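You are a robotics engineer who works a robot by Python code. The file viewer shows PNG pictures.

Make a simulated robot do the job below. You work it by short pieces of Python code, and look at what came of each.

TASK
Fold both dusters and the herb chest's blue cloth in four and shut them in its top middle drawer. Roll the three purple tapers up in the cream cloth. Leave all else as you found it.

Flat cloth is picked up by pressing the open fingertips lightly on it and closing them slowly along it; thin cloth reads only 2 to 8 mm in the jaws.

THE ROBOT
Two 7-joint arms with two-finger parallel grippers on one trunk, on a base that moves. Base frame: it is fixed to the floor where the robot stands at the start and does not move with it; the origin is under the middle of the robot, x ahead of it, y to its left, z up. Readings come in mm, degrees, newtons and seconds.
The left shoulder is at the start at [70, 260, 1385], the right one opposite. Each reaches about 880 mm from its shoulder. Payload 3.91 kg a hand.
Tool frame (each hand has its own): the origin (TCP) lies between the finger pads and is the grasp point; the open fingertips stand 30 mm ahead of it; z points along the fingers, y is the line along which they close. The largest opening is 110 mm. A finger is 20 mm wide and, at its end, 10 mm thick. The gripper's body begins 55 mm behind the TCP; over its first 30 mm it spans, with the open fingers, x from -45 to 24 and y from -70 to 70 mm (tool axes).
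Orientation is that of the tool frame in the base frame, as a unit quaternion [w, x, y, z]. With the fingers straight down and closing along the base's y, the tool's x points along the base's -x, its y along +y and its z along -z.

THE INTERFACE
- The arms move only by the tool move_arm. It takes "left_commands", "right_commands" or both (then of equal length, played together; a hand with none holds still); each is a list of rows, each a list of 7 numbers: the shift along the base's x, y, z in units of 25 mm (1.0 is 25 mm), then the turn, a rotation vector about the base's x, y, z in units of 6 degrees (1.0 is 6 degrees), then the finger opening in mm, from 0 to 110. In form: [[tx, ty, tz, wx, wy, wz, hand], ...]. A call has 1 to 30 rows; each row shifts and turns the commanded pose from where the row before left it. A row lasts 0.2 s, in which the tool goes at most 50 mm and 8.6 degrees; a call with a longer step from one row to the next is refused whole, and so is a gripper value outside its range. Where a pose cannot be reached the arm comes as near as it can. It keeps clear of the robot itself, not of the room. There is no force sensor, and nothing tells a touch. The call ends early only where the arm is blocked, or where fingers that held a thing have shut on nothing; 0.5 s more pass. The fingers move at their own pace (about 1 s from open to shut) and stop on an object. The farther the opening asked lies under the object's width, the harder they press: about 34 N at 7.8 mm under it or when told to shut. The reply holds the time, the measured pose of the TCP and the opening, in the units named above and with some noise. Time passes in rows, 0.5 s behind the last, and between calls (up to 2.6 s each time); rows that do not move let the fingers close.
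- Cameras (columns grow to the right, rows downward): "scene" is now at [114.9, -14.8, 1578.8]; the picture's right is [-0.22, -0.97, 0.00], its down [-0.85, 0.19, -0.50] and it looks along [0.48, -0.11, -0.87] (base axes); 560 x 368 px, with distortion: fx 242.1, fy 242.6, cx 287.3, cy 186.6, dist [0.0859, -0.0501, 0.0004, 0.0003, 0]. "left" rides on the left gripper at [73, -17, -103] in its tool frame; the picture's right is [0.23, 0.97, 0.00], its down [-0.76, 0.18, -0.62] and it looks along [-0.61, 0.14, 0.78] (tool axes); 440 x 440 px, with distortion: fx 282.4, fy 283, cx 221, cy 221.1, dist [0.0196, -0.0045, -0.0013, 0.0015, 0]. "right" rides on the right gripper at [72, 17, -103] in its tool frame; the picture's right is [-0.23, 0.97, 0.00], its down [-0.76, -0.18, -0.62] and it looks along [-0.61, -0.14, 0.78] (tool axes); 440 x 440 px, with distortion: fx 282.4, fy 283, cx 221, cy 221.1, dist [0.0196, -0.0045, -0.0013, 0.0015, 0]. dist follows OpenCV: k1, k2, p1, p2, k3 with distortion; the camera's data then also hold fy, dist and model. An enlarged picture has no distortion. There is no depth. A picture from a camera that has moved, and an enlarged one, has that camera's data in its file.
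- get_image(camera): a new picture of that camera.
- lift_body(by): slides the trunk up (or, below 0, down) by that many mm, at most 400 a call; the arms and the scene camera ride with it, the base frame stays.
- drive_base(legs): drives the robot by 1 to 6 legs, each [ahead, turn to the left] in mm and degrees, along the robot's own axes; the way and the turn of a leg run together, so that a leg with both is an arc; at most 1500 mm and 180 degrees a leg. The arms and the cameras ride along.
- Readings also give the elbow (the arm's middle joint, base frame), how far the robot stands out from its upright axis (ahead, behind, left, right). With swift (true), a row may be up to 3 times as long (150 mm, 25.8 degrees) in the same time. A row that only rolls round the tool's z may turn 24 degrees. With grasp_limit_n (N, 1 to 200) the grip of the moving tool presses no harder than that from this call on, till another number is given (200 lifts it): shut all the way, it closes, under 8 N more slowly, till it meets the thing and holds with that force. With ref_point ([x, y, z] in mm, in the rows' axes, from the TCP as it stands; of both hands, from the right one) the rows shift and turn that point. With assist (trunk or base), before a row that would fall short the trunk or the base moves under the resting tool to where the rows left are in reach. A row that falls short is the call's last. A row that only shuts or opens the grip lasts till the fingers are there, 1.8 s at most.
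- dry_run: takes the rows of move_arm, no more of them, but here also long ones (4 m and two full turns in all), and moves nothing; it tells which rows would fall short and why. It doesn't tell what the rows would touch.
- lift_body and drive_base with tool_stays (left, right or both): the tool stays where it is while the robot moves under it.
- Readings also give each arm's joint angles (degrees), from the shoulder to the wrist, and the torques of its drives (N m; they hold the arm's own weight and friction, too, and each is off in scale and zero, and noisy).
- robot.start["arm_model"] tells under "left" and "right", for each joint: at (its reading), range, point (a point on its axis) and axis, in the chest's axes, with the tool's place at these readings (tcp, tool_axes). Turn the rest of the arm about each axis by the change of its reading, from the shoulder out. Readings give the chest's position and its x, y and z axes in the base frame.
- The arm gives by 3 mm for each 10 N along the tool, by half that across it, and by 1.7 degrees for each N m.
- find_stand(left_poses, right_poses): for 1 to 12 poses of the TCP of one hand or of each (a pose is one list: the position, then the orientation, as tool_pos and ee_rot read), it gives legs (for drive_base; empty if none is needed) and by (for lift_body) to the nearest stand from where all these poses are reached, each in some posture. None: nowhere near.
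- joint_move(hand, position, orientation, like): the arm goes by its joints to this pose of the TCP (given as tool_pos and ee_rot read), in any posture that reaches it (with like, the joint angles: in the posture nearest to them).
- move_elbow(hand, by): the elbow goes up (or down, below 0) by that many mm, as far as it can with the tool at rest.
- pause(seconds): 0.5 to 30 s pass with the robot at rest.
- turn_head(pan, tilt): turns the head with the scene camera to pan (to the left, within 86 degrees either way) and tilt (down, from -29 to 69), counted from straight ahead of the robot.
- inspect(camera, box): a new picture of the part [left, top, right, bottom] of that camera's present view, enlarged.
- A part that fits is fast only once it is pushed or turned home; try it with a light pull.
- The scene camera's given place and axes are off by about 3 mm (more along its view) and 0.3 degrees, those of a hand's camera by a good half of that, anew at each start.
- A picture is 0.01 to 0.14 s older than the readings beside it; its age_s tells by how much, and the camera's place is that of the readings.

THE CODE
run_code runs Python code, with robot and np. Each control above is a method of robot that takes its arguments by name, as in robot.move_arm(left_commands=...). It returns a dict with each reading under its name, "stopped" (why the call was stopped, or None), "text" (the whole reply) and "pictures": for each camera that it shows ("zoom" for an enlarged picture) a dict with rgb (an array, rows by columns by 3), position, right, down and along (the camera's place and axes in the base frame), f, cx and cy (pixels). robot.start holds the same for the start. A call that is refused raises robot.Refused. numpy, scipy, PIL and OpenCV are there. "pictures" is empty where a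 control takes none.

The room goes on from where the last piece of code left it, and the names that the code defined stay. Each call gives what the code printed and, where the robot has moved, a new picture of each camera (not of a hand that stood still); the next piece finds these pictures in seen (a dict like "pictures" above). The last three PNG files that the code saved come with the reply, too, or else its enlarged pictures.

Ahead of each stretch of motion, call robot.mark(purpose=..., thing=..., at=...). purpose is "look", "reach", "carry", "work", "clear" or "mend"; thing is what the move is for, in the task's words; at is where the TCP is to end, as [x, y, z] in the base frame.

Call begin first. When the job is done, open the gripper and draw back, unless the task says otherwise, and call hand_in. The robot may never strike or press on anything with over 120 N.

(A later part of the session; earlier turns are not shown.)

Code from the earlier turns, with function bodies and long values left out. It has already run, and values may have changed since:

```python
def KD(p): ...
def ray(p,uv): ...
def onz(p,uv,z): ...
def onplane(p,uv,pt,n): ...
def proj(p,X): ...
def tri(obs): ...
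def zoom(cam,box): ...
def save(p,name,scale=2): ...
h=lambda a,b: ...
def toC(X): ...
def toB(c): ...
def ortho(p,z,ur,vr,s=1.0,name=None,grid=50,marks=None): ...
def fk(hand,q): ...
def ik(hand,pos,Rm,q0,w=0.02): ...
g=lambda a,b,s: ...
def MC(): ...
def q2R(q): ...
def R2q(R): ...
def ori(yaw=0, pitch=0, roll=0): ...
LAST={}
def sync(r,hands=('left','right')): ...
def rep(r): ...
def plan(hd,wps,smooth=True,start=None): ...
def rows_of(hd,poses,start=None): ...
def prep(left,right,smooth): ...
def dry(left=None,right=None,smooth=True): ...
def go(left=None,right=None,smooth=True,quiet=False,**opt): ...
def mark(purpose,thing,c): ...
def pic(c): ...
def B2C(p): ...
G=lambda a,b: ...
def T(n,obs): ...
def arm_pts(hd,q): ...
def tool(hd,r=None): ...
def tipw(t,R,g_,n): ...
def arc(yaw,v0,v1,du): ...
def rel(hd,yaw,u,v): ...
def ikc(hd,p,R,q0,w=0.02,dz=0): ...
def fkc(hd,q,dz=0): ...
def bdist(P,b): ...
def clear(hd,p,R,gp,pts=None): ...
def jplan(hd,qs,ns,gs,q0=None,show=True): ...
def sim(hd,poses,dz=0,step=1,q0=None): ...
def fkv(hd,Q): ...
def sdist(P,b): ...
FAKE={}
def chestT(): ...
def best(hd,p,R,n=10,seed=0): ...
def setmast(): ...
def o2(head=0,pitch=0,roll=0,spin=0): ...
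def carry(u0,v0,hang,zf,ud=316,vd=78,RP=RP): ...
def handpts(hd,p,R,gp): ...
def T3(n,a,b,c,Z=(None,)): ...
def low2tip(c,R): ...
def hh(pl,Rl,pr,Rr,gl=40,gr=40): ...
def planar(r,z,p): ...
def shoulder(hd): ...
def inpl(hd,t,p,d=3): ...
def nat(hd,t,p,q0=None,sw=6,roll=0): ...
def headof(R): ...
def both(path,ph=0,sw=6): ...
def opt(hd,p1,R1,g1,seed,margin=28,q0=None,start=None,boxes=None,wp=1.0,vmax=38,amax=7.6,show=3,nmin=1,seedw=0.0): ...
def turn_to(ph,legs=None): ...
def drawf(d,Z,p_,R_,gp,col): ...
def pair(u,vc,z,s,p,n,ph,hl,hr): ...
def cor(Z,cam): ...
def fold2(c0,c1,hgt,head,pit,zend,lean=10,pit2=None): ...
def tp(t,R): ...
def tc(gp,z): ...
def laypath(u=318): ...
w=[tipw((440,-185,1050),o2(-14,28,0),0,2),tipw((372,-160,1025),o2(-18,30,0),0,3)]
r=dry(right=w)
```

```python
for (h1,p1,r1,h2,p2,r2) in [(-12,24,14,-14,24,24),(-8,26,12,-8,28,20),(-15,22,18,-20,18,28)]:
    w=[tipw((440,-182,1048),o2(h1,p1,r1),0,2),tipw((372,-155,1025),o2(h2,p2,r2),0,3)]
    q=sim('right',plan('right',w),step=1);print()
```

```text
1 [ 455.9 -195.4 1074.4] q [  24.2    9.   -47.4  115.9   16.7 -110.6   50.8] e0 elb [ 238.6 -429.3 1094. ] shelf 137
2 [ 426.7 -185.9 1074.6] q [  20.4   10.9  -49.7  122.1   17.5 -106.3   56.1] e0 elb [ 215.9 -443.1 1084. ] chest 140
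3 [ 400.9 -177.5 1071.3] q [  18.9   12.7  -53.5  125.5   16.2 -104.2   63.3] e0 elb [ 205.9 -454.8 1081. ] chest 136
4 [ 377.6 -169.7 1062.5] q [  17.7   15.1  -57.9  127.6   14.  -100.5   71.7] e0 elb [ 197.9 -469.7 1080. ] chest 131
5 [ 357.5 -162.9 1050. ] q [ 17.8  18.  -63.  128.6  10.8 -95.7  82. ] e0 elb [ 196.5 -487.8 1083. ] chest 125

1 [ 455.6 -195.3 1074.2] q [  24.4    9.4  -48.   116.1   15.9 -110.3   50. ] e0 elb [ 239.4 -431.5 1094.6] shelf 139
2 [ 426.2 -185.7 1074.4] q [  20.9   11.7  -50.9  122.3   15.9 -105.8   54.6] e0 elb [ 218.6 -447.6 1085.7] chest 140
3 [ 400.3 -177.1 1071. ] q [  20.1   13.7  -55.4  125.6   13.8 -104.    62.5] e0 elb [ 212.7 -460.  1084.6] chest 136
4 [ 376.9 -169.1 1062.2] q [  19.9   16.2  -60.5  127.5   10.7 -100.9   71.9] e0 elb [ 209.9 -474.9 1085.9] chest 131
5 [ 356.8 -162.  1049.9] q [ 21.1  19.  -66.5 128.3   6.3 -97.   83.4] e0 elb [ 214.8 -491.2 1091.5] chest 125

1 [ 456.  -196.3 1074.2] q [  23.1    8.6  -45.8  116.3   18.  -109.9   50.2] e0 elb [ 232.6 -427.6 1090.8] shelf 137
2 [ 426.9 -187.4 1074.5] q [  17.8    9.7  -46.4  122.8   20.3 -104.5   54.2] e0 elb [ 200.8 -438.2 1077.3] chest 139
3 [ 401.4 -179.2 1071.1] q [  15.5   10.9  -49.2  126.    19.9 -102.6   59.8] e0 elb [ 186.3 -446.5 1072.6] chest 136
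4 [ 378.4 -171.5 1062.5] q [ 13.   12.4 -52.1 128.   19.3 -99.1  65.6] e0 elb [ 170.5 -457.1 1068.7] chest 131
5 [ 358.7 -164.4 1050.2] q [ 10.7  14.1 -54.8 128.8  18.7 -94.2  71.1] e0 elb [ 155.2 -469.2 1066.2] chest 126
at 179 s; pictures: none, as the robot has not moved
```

```python
w=[tipw((440,-182,1048),o2(-12,23,13),0,2),tipw((372,-155,1025),o2(-14,20,20),0,3)]
q=sim('right',plan('right',w),step=2)
r=dry(right=w)
if 'every' in r['text']:
    go(right=w,quiet=True)
    r=turn_to(39);rep(r)
    S=pic('scene');save(S,'s.png',2)
    Ll=pic('left');save(Ll,'l.png',2)
    Rr=pic('right');save(Rr,'r.png',2)
```

```text
1 [ 456.1 -195.2 1074.6] q [  24.4    8.7  -47.1  115.6   16.7 -111.3   50.3] e0 elb [ 239.5 -426.9 1094.4] shelf 136
3 [ 401.9 -177.  1071.8] q [  18.9   10.8  -51.8  124.4   17.2 -107.2   59.5] e0 elb [ 206.  -442.6 1079.8] chest 137
5 [ 359.7 -161.9 1051.5] q [  15.    12.8  -57.   127.1   16.  -101.8   68.4] e0 elb [ 180.5 -457.3 1071.9] chest 127
right_commands 5 max step 34.6 mm 6.5 deg
every row is in reach
base [ -39.2 -162.     0. ] heading 39.1 None
t 182.6 stopped None base [-90.3, -140.1, 19.9] chest z 1429.4
left [ 223.7  234.7 1006.2] err [0. 0. 0.] rot err 0.0 gap 44.3 elbow [-144.   170.1 1059. ]
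    q [4.4, 12.6, -36.9, 120.6, 29.4, -89.2, -2.7] tau [8.52, -0.53, 1.43, 7.07, -0.11, 0.37, 0.02]
right [ 299.    53.3 1051.8] err [0. 0. 0.] rot err 0.0 gap 4.3 elbow [ 305.6 -290.7 1072. ]
    q [15.0, 12.4, -56.6, 126.8, 16.0, -102.2, 67.8] tau [9.49, -2.64, 2.24, 6.08, 0.17, 0.65, -0.07]
at 183 s; pictures: scene, right, left, s.png, l.png, r.png
```

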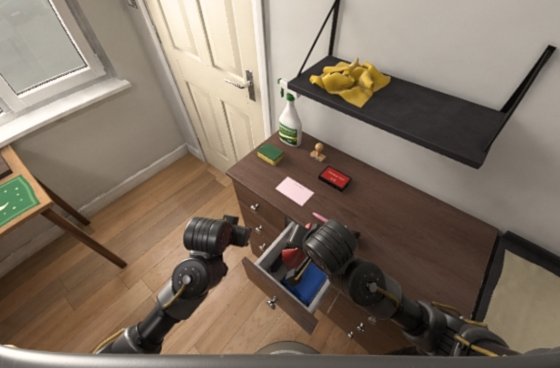

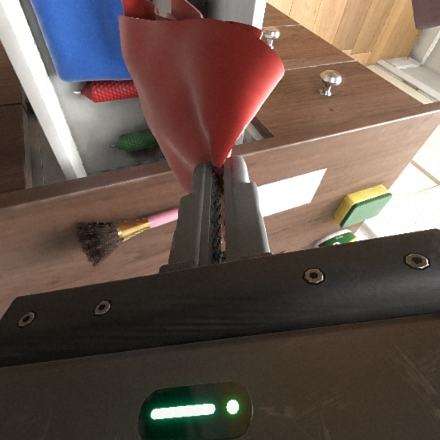

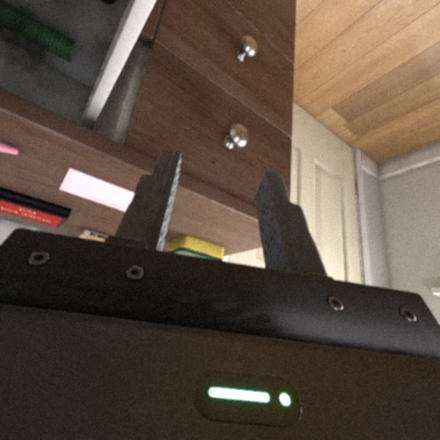

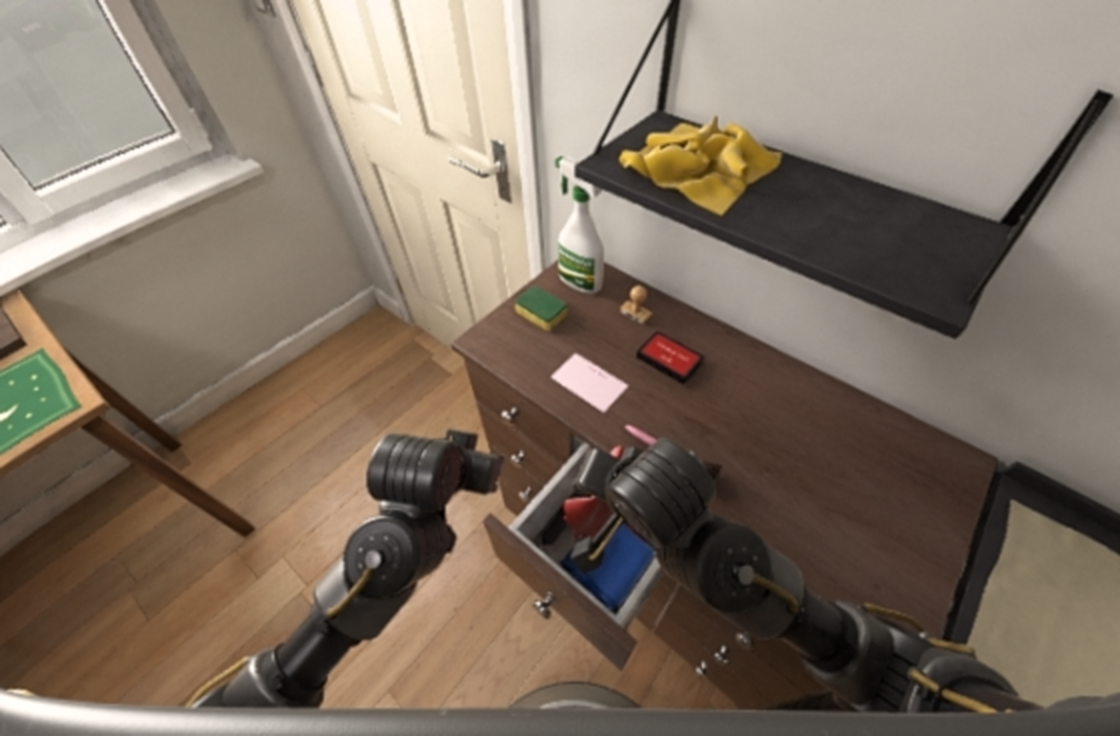

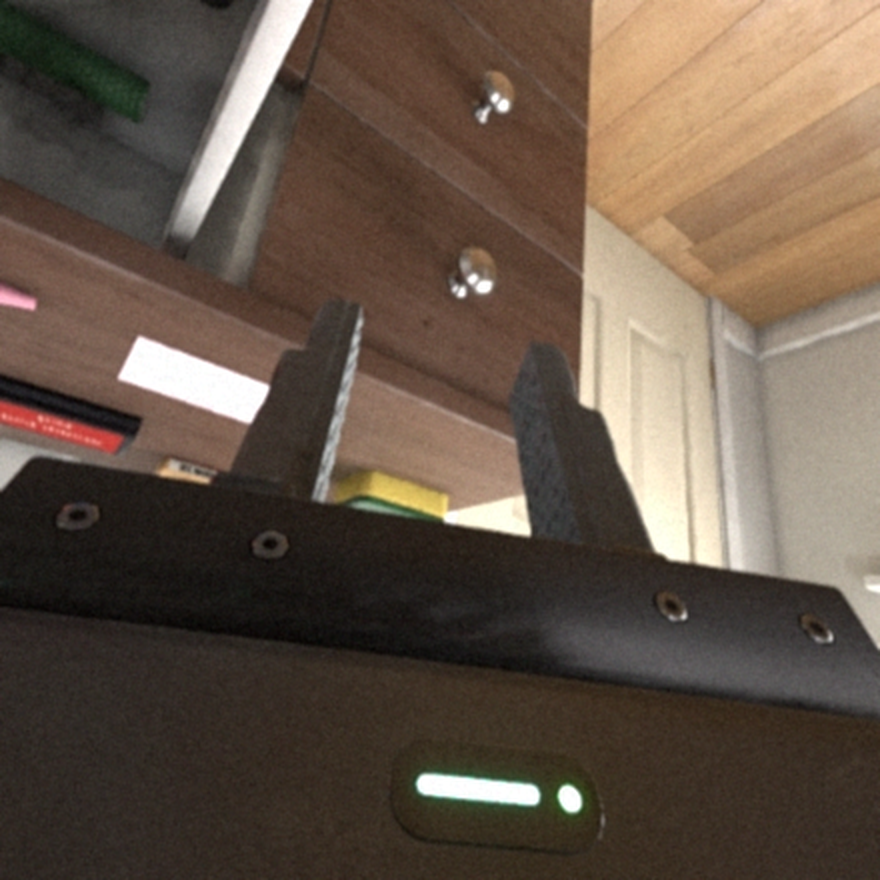

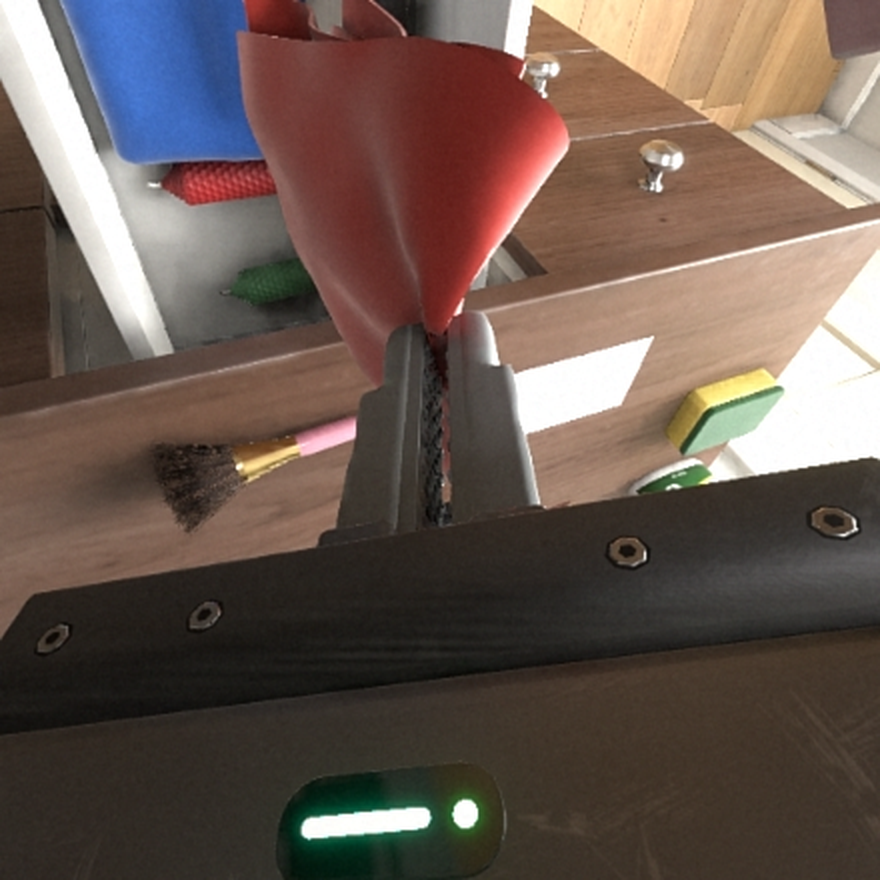

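```python
ortho(S,836,(150,460),(-100,260),2.4,'o.png',grid=50,marks=[(231,-26),(231,178),(410,-26),(410,178)])
w=[tipw((314,92,985),o2(10,14,12),0,3),tipw((320,112,925),o2(1,6,3),0,3)]
q=sim('right',plan('right',w),step=1)
r=dry(right=w)
if 'every' in r['text']:
    go(right=w)
    Z1=zoom('scene',[240,220,340,320]);save(Z1,'z1.png',2)
    Rr=pic('right');save(Rr,'r.png',2)
```

```text
1 [ 302.    64.5 1041.1] q [  16.1   10.   -56.   122.4   16.6 -104.    68.3] e0 elb [ 302.  -273.7 1071.7] torso 141
2 [ 304.9   75.  1028.2] q [  16.9    7.7  -55.5  117.6   17.1 -105.1   68.6] e0 elb [ 297.2 -258.3 1072.4] chest 132
3 [ 307.9   84.8 1013.5] q [  17.6    5.4  -54.8  112.4   17.7 -105.7   68.9] e0 elb [ 291.8 -244.1 1073.4] chest 119
4 [310.9  93.9 996.5] q [  17.5    2.4  -52.4  106.6   18.6 -106.1   67.7] e0 elb [ 280.3 -228.9 1073.6] chest 107
5 [313.9 102.5 976.8] q [  17.6   -0.5  -50.   100.    19.3 -105.8   66.7] e0 elb [ 269.2 -213.8 1074.9] chest 94
6 [316.9 110.4 954.8] q [  17.8   -3.5  -47.3   92.8   19.7 -104.8   65.9] e0 elb [ 258.9 -198.  1077.5] chest 84
right_commands 6 max step 23.5 mm 4.8 deg
every row is in reach
t 186.5 stopped None base [-90.3, -140.1, 19.9] chest z 1429.4
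left [ 223.5  235.6 1006.1] err [-0.2  0.9 -0.1] rot err 0.0 gap 44.3 elbow [-144.   170.1 1059. ]
    q [4.4, 12.6, -36.9, 120.6, 29.5, -89.2, -2.7] tau [7.57, -1.45, 1.86, 7.2, -0.07, 0.43, -0.08]
right [316.8 111.8 954.7] err [-0.1  1.4 -0.1] rot err 0.3 gap 4.3 elbow [ 259.1 -196.7 1078. ]
    q [18.1, -3.6, -47.5, 92.4, 20.0, -105.0, 65.7] tau [12.8, -6.79, 0.94, 6.85, 0.07, 0.23, 0.01]
at 187 s; pictures: scene, right, o.png, z1.png, r.png
```

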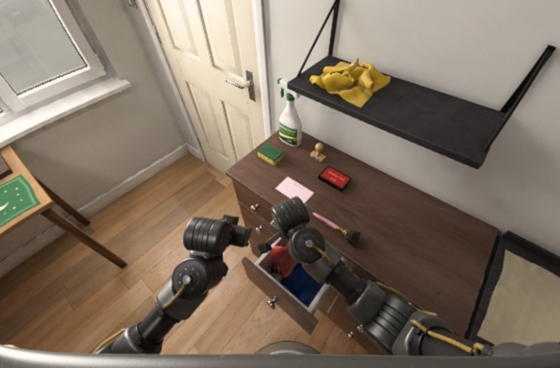

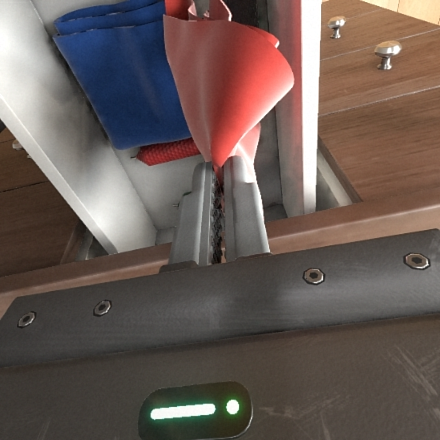

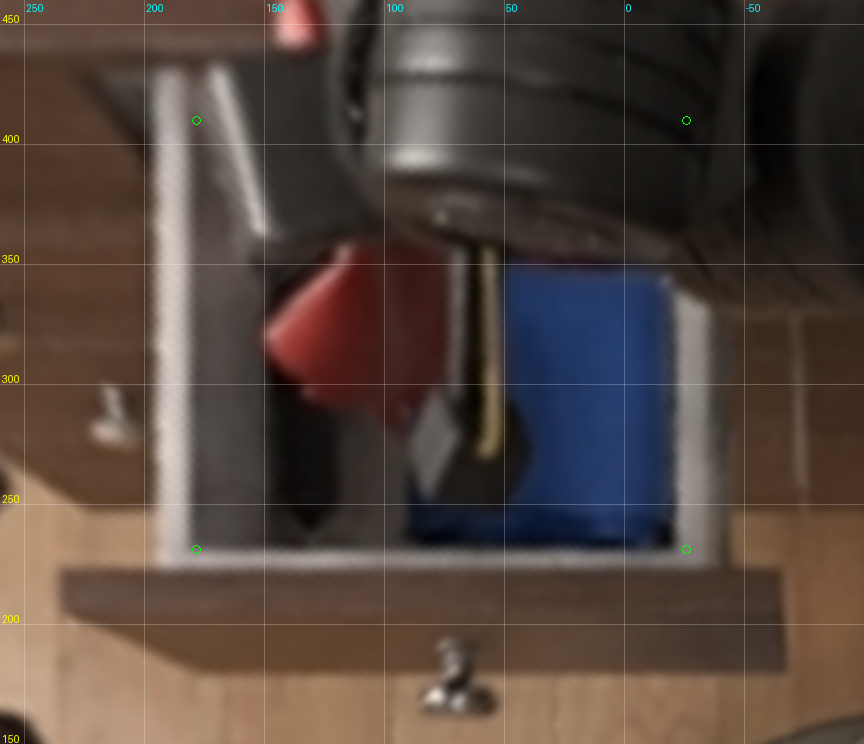

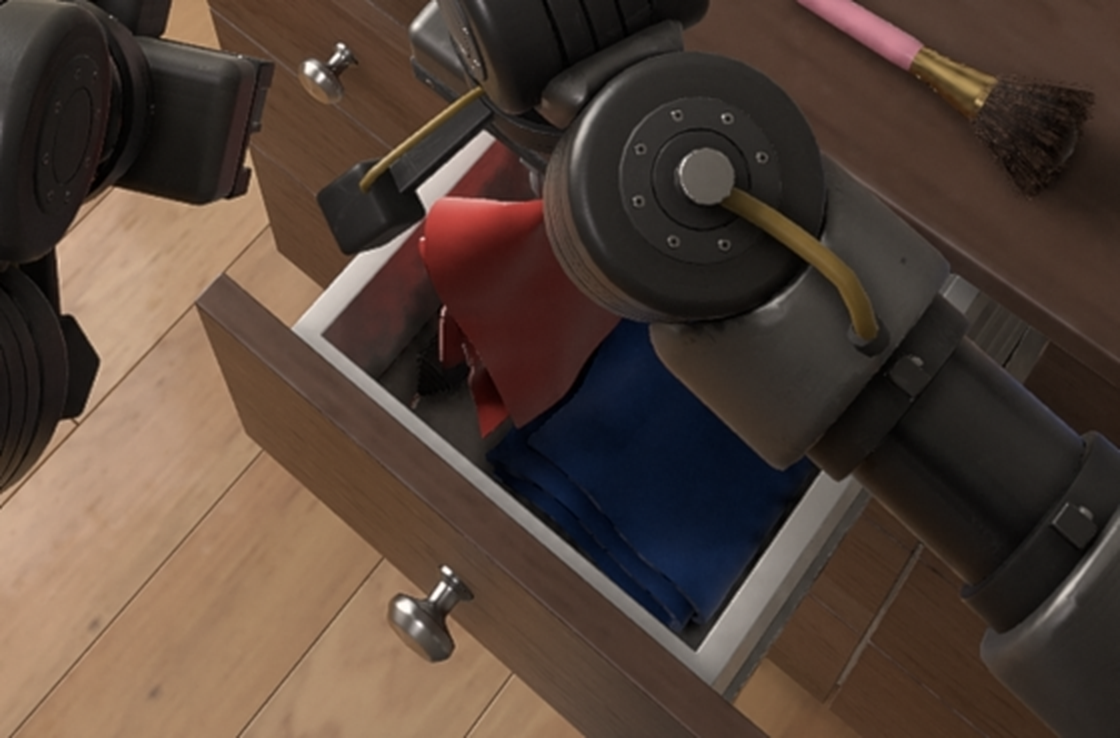

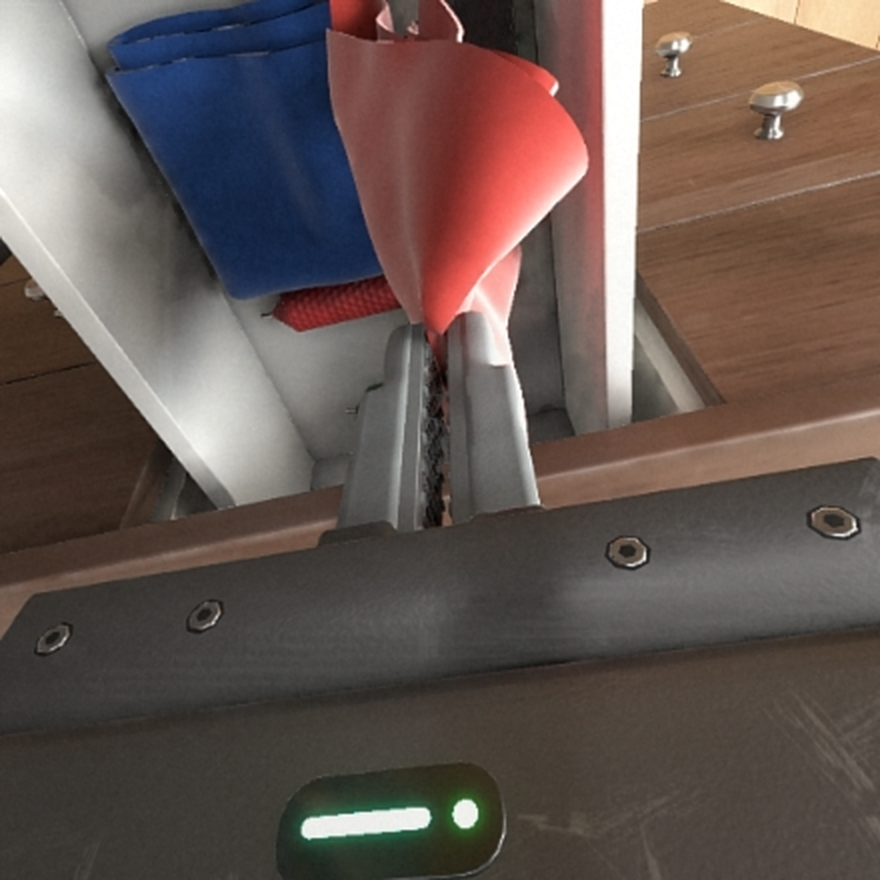

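```python
Rc=cor(Rr,'right')
T('outer corner',[(Z1,h(520,428)),(Rc,h(328,30))])
T('fold front corner',[(Z1,h(438,200)),(Rc,h(586,160))])
T('inner fold corner',[(Z1,h(422,240)),(Rc,h(556,85))])
for nm,p in [('inner corner',(484,437)),('c3',(450,366))]:
    for z in (770,785,800): print(nm,z,toC(onz(Z1,h(*p),z)))
ortho(Rc,745,(220,440),(-50,190),3.6,'o.png',grid=25)
Z1b=zoom('scene',[265,240,305,285]);save(Z1b,'z1.png',2)
```

```text
outer corner [262.1  92.2 804.9] [0.6, 0.6]
fold front corner [282.8 152.3 922.3] [0.7, 0.7]
inner fold corner [266.5 146.4 922.5] [0.3, 0.3]
inner corner 770 [256.3 110.  770. ]
inner corner 785 [253.  106.7 785. ]
inner corner 800 [249.6 103.4 800. ]
c3 770 [271.4 143.7 770. ]
c3 785 [267.8 139.8 785. ]
c3 800 [264.1 135.9 800. ]
at 188 s; pictures: o.png, z1.png
```

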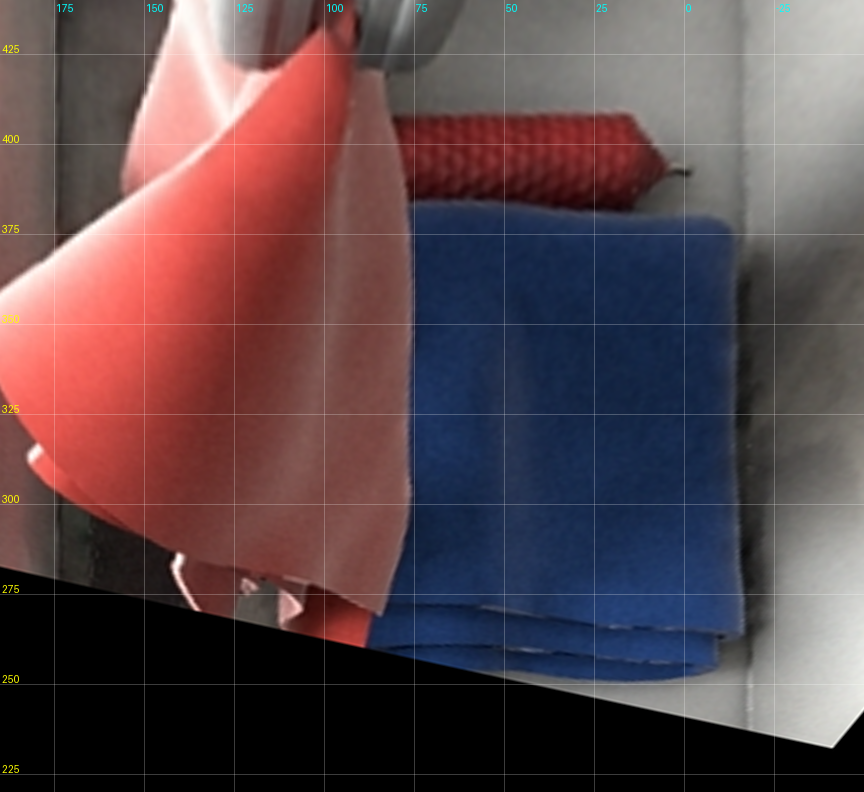

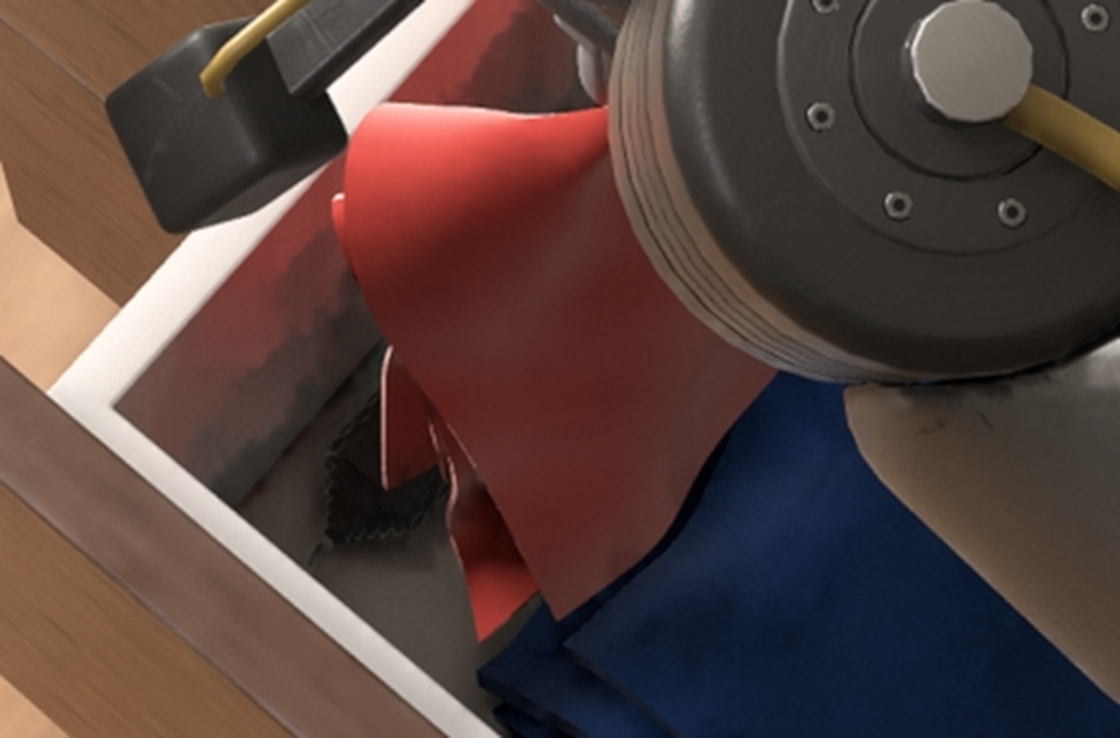

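```python
w=[tipw((321,134,892),o2(0,3,2),0,2),tipw((321,137,864),o2(0,1,0),0,2),tipw((321,106,851),o2(0,0,-2),0,2),tipw((321,70,836),o2(0,-1,-5),0,2)]
q=sim('right',plan('right',w),step=1)
r=dry(right=w)
if 'every' in r['text']:
    go(right=w)
    Z1=zoom('scene',[250,230,330,310]);save(Z1,'z1.png',2)
    Rr=pic('right');save(Rr,'r.png',2)
```

```text
1 [318.4 124.8 937.7] q [  17.9   -6.5  -44.4   86.6   19.7 -101.4   63.8] e0 elb [ 247.6 -182.8 1080.8] chest 80
2 [319.4 133.  921.9] q [ 17.8  -8.7 -41.6  81.6  19.1 -98.6  62.3] e0 elb [ 238.8 -172.1 1083.6] dL 65
3 [320.1 135.8 906.4] q [ 17.9 -10.2 -39.6  77.3  18.5 -96.4  61.2] e0 elb [ 233.8 -165.  1085.8] dL 51
4 [320.5 137.  894. ] q [ 18.1 -11.4 -37.9  73.7  17.8 -94.8  60.4] e0 elb [ 230.5 -158.9 1088.1] dL 42
5 [320.8 126.  887. ] q [ 17.2 -10.7 -37.5  74.1  17.7 -95.2  59.9] e0 elb [ 229.7 -165.8 1084.9] dL 47
6 [321. 107. 881.] q [ 15.4  -9.  -37.3  76.5  17.6 -96.4  59.4] e0 elb [ 228.7 -180.6 1078.6] chest 52
7 [321.3  90.4 873.7] q [ 14.2  -7.7 -37.1  77.6  17.6 -97.4  59. ] e0 elb [ 228.4 -191.4 1074.5] chest 47
8 [321.5  72.6 865.9] q [ 12.9  -6.4 -36.8  78.7  17.5 -98.2  58.6] e0 elb [ 227.8 -203.3 1070.5] chest 42
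right_commands 8 max step 22.4 mm 1.6 deg
right hand would fall short: row 2, 3, 4 (row 2: the arm would meet the robot's body; short by 12.0 mm and 1.0 degrees; another posture of the arm reaches the last pose; with assist the robot looks for a place from which the rows are in reach)
at 188 s; pictures: scene
```

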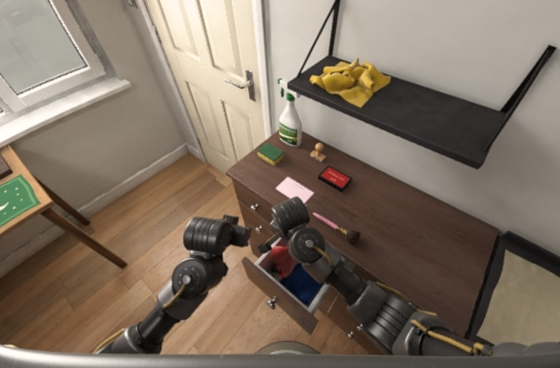

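```python
for rl in (14,20):
    w=[tipw((321,132,894),o2(1,5,rl*0.8),0,2),tipw((321,136,864),o2(0,4,rl),0,2),tipw((321,106,851),o2(0,2,rl*0.7),0,2),tipw((321,70,836),o2(0,0,rl*0.3),0,2)]
    q=sim('right',plan('right',w),step=2)
    r=dry(right=w)
    if 'every' in r['text']: break
if 'every' in r['text']:
    go(right=w)
    Z1=zoom('scene',[250,230,330,310]);save(Z1,'z1.png',2)
    Rr=pic('right');save(Rr,'r.png',2)
```

```text
1 [317.9 120.5 938.9] q [ 15.3  -4.9 -44.1  90.9  19.8 -97.9  63.1] e0 elb [ 242.1 -200.7 1073.4] chest 80
3 [318.7 128.  906.5] q [ 10.5  -7.6 -37.2  87.3  17.6 -86.7  59.1] e0 elb [ 211.1 -206.6 1067.7] dL 54
5 [319.4 118.6 886.3] q [  8.8  -8.4 -33.6  85.   16.  -84.5  57.4] e0 elb [ 200.8 -209.7 1066.1] dL 49
7 [320.5  85.  873.5] q [  7.4  -6.6 -32.5  86.2  15.6 -88.9  56.4] e0 elb [ 202.  -224.9 1062. ] chest 48
8 [321.   67.8 865.9] q [  6.8  -5.6 -32.2  86.2  15.4 -91.   56. ] e0 elb [ 203.5 -232.  1060.3] chest 44
right_commands 8 max step 18.9 mm 4.1 deg
every row is in reach
t 190.6 stopped None base [-90.3, -140.1, 19.9] chest z 1429.2
left [ 223.5  234.9 1006.3] err [-0.2  0.2  0.1] rot err 0.0 gap 44.3 elbow [-143.   170.4 1059. ]
    q [4.4, 12.6, -37.0, 120.6, 29.5, -89.2, -2.7] tau [8.3, -0.63, 1.53, 7.23, -0.09, 0.42, 0.01]
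right [320.5  67.  865.8] err [-0.5 -0.8 -0.1] rot err 0.2 gap 4.3 elbow [ 203.6 -235.1 1060. ]
    q [6.6, -5.4, -31.3, 86.6, 10.2, -91.0, 60.4] tau [11.06, -6.43, -0.84, 6.81, 0.01, 0.14, 0.02]
at 191 s; pictures: scene, right, z1.png, r.png
```

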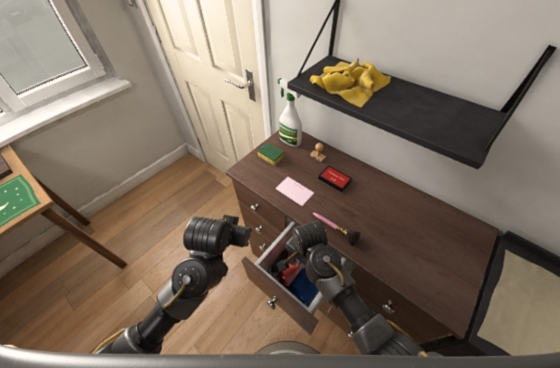

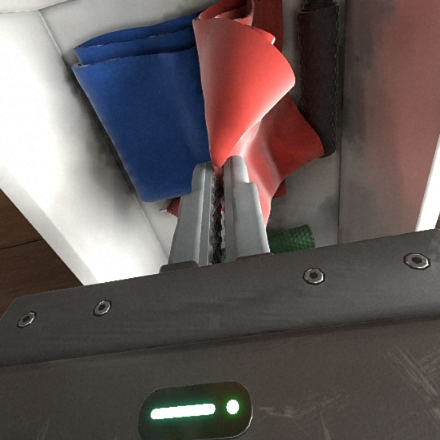

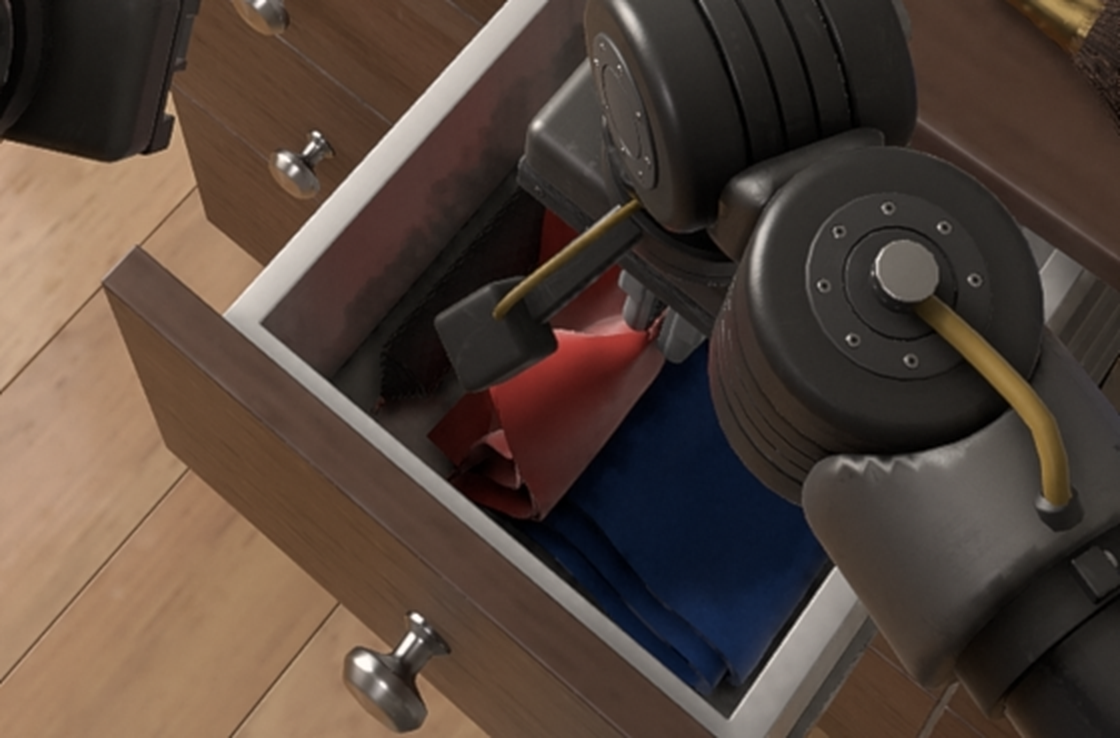

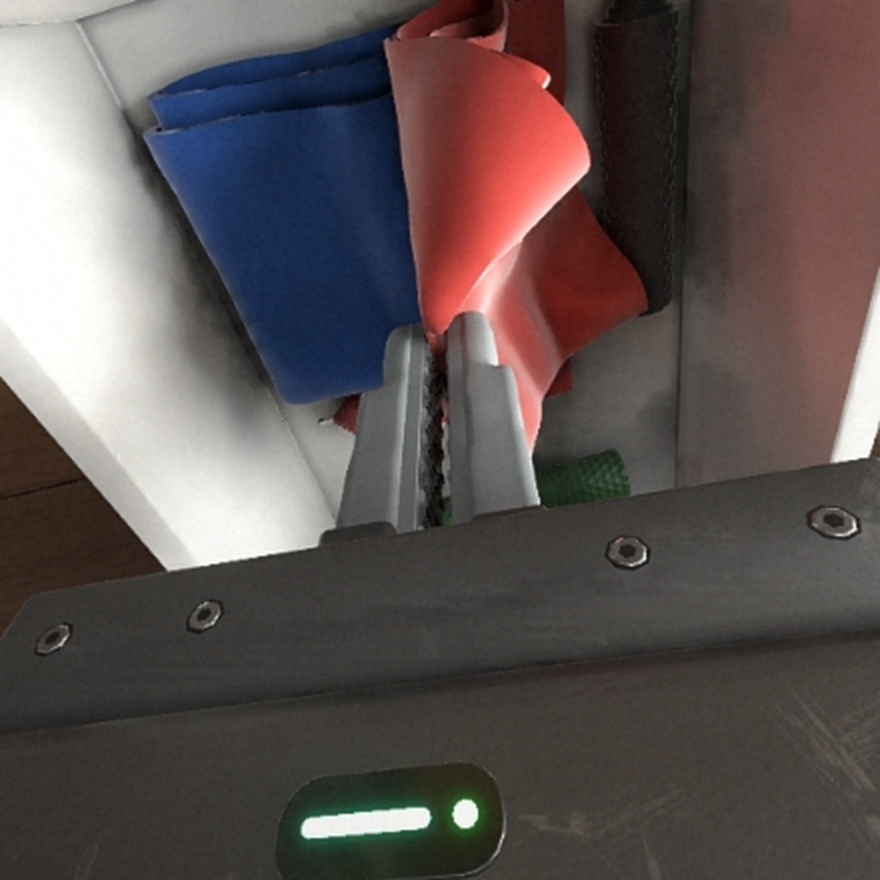

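```python
Z1=zoom('scene',[272,254,304,292]);save(Z1,'z1.png',2)
Z3=zoom('right',[170,0,340,170]);save(Z3,'z3.png',2)
ortho(cor(Rr,'right'),745,(220,440),(-50,190),3.6,'o.png',grid=25)
```

```text
at 191 s; pictures: z1.png, z3.png, o.png
```

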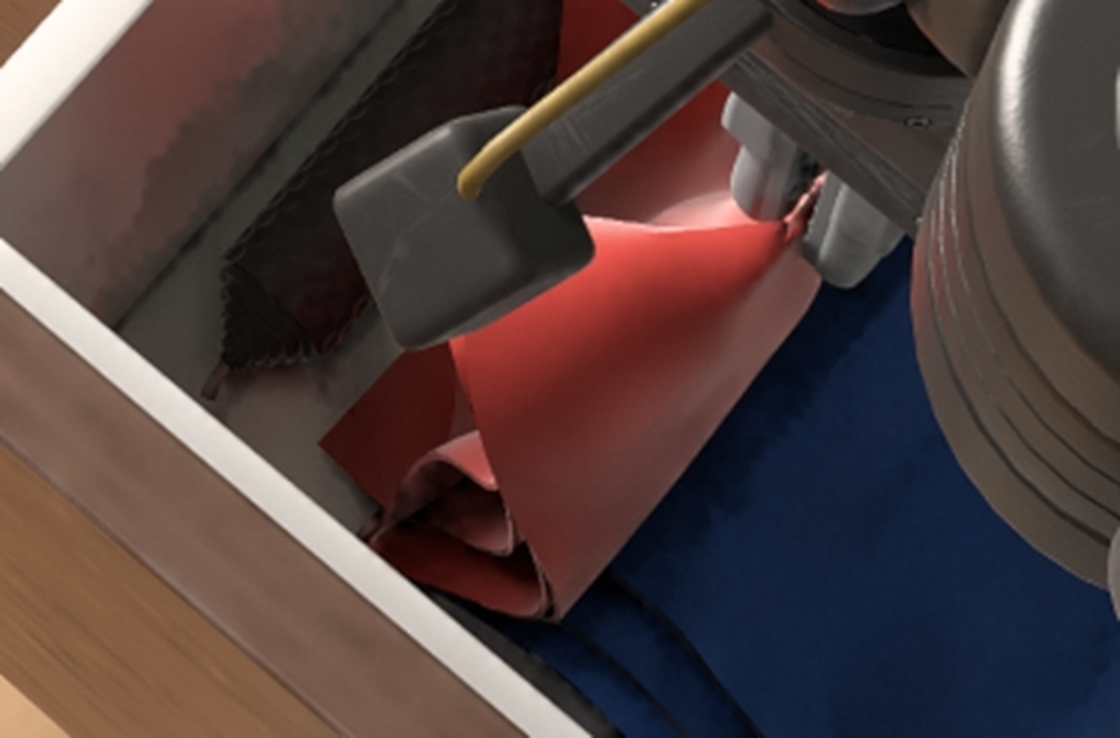

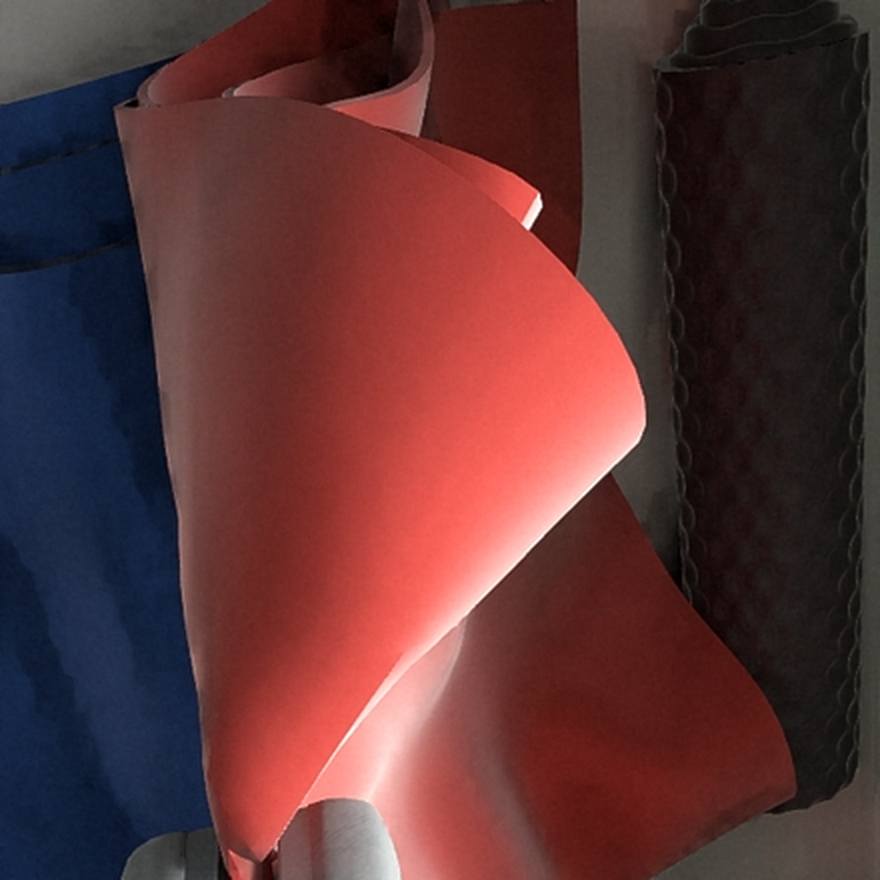

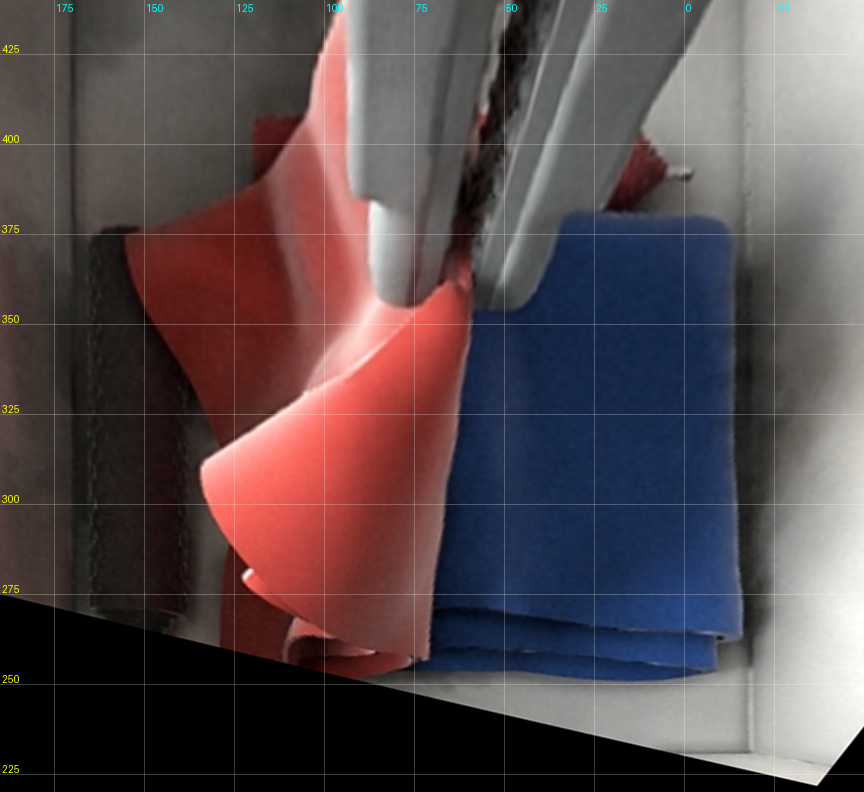

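```python
w=[tipw((322,34,826),o2(0,-2,-3),0,2),tipw((322,8,802),o2(0,-3,-10),0,2),tipw((322,0,772),o2(0,-4,-16),0,2)]
q=sim('right',plan('right',w),step=1)
r=dry(right=w)
if 'every' in r['text']:
    go(right=w)
    Z1=zoom('scene',[250,235,330,315]);save(Z1,'z1.png',2)
    Rr=pic('right');save(Rr,'r.png',2)
    ortho(cor(Rr,'right'),755,(220,440),(-50,190),3.6,'o.png',grid=25)
```

```text
1 [322.3  50.3 862.4] q [  6.7  -4.5 -31.1  86.4  10.1 -94.4  60.2] e0 elb [ 208.2 -238.8 1059. ] chest 40
2 [323.   35.6 855.9] q [  6.9  -3.8 -31.1  85.4  10.  -96.9  60.3] e0 elb [ 212.2 -241.4 1058.7] chest 37
3 [323.3  22.1 845.4] q [  7.3  -3.1 -31.8  83.3  10.1 -98.2  60.8] e0 elb [ 216.7 -243.6 1058.7] dR 35
4 [323.6  13.2 831.5] q [  8.2  -3.  -32.4  79.4  10.1 -98.5  61.4] e0 elb [ 221.3 -240.2 1059.8] dR 24
5 [323.8   9.7 817. ] q [  9.6  -3.6 -32.8  74.4  10.  -97.9  61.8] e0 elb [ 225.4 -231.4 1062.3] dR 19
6 [324.1   8.2 800.8] q [ 11.4  -4.7 -33.   67.9   9.9 -96.6  62.3] e0 elb [ 229.7 -218.5 1066.1] dR 16
right_commands 6 max step 17.9 mm 3.7 deg
every row is in reach
t 192.5 stopped None base [-90.3, -140.1, 19.9] chest z 1429.2
left [ 223.5  235.4 1006.2] err [-0.1  0.7  0. ] rot err 0.0 gap 44.3 elbow [-143.   170.4 1059. ]
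    q [4.4, 12.6, -37.0, 120.6, 29.5, -89.2, -2.6] tau [7.57, -1.5, 1.87, 7.15, -0.06, 0.43, -0.07]
right [323.7   8.5 801.3] err [-0.4  0.3  0.5] rot err 0.2 gap 4.3 elbow [ 229.7 -218.6 1066. ]
    q [11.4, -4.8, -33.0, 68.1, 10.3, -96.8, 61.8] tau [10.94, -5.48, -0.17, 6.38, 0.0, -0.22, -0.07]
at 193 s; pictures: scene, right, z1.png, r.png, o.png
```

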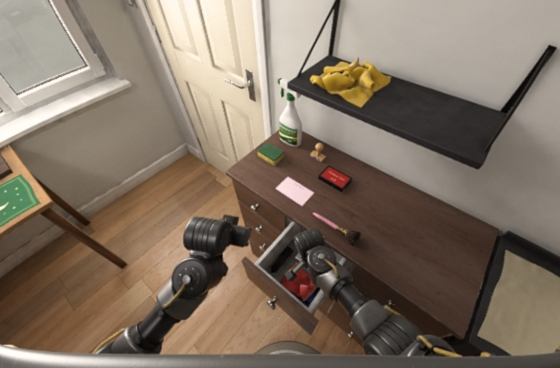

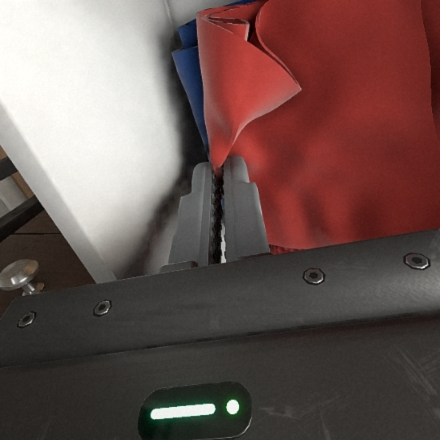

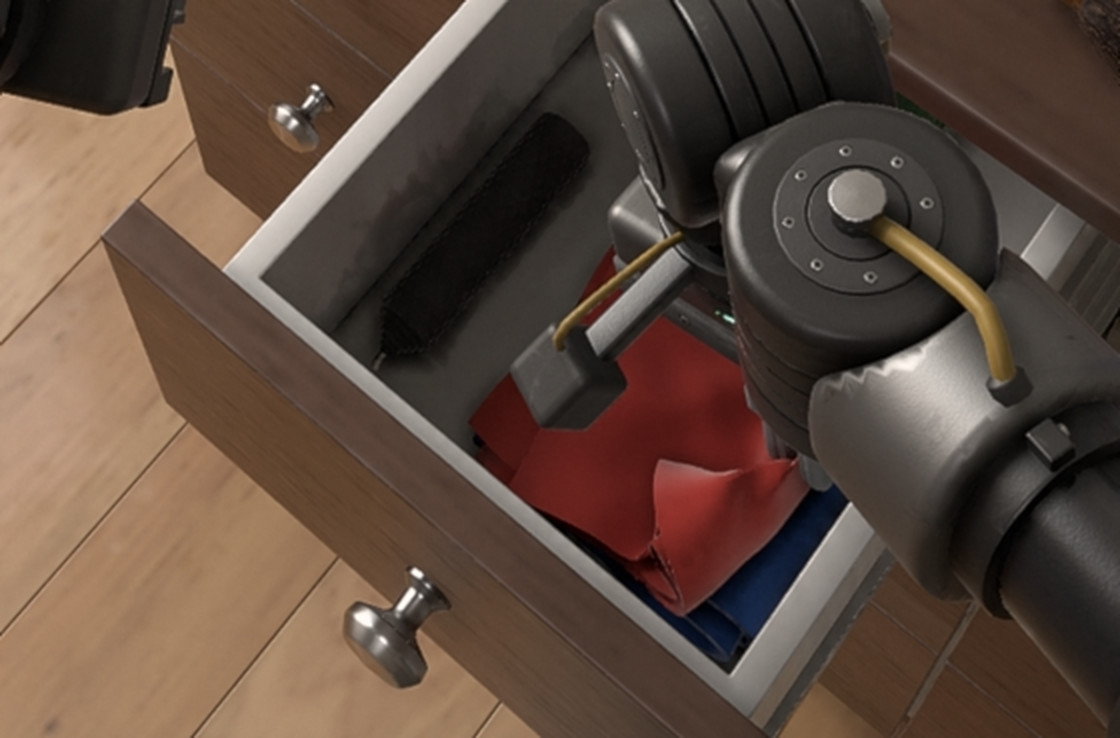

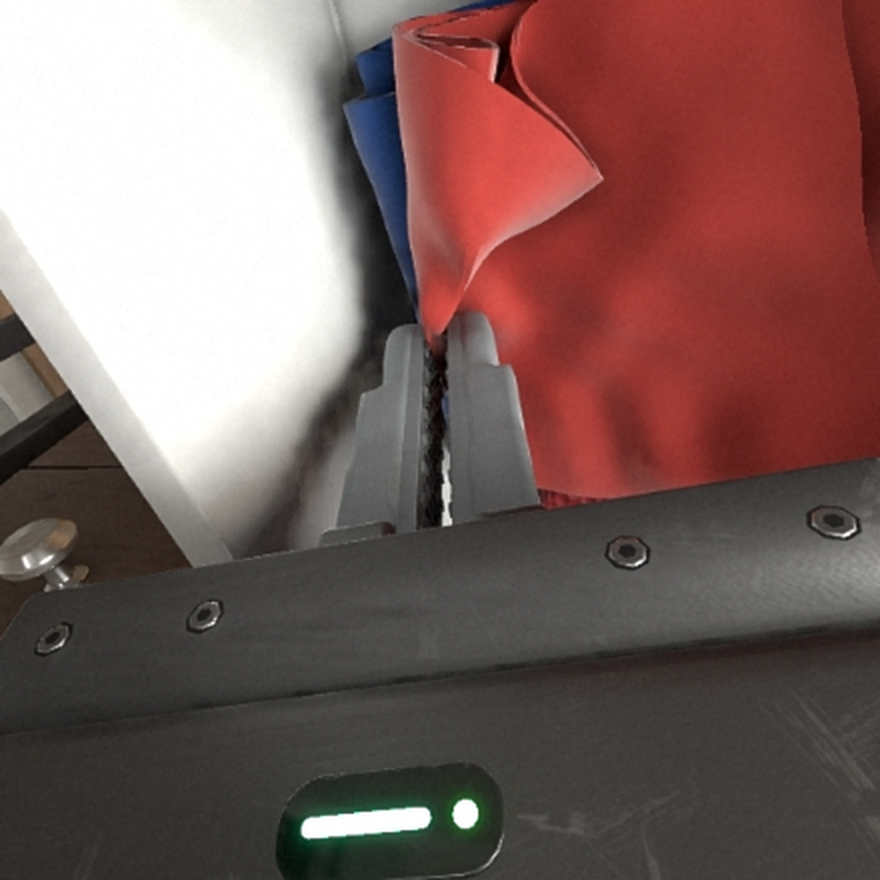

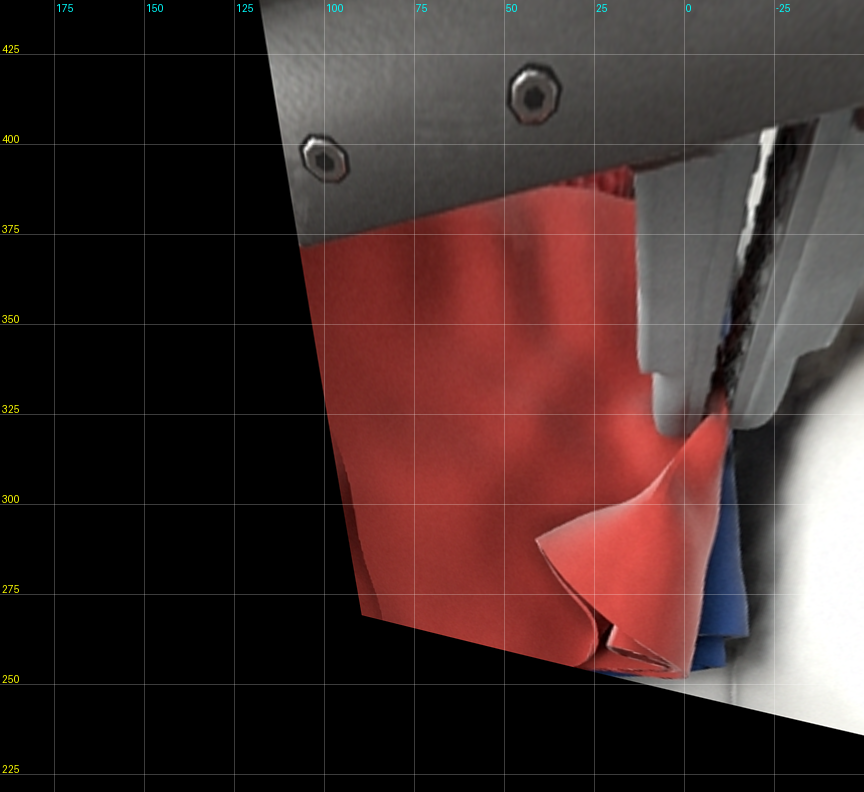

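```python
Z1=zoom('scene',[276,260,312,304]);save(Z1,'z1.png',2)
Z3=zoom('right',[160,0,340,180]);save(Z3,'z3.png',2)
ortho(Z1,750,(220,380),(-50,150),4.5,'o.png',grid=25)
```

```text
at 193 s; pictures: z1.png, z3.png, o.png
```

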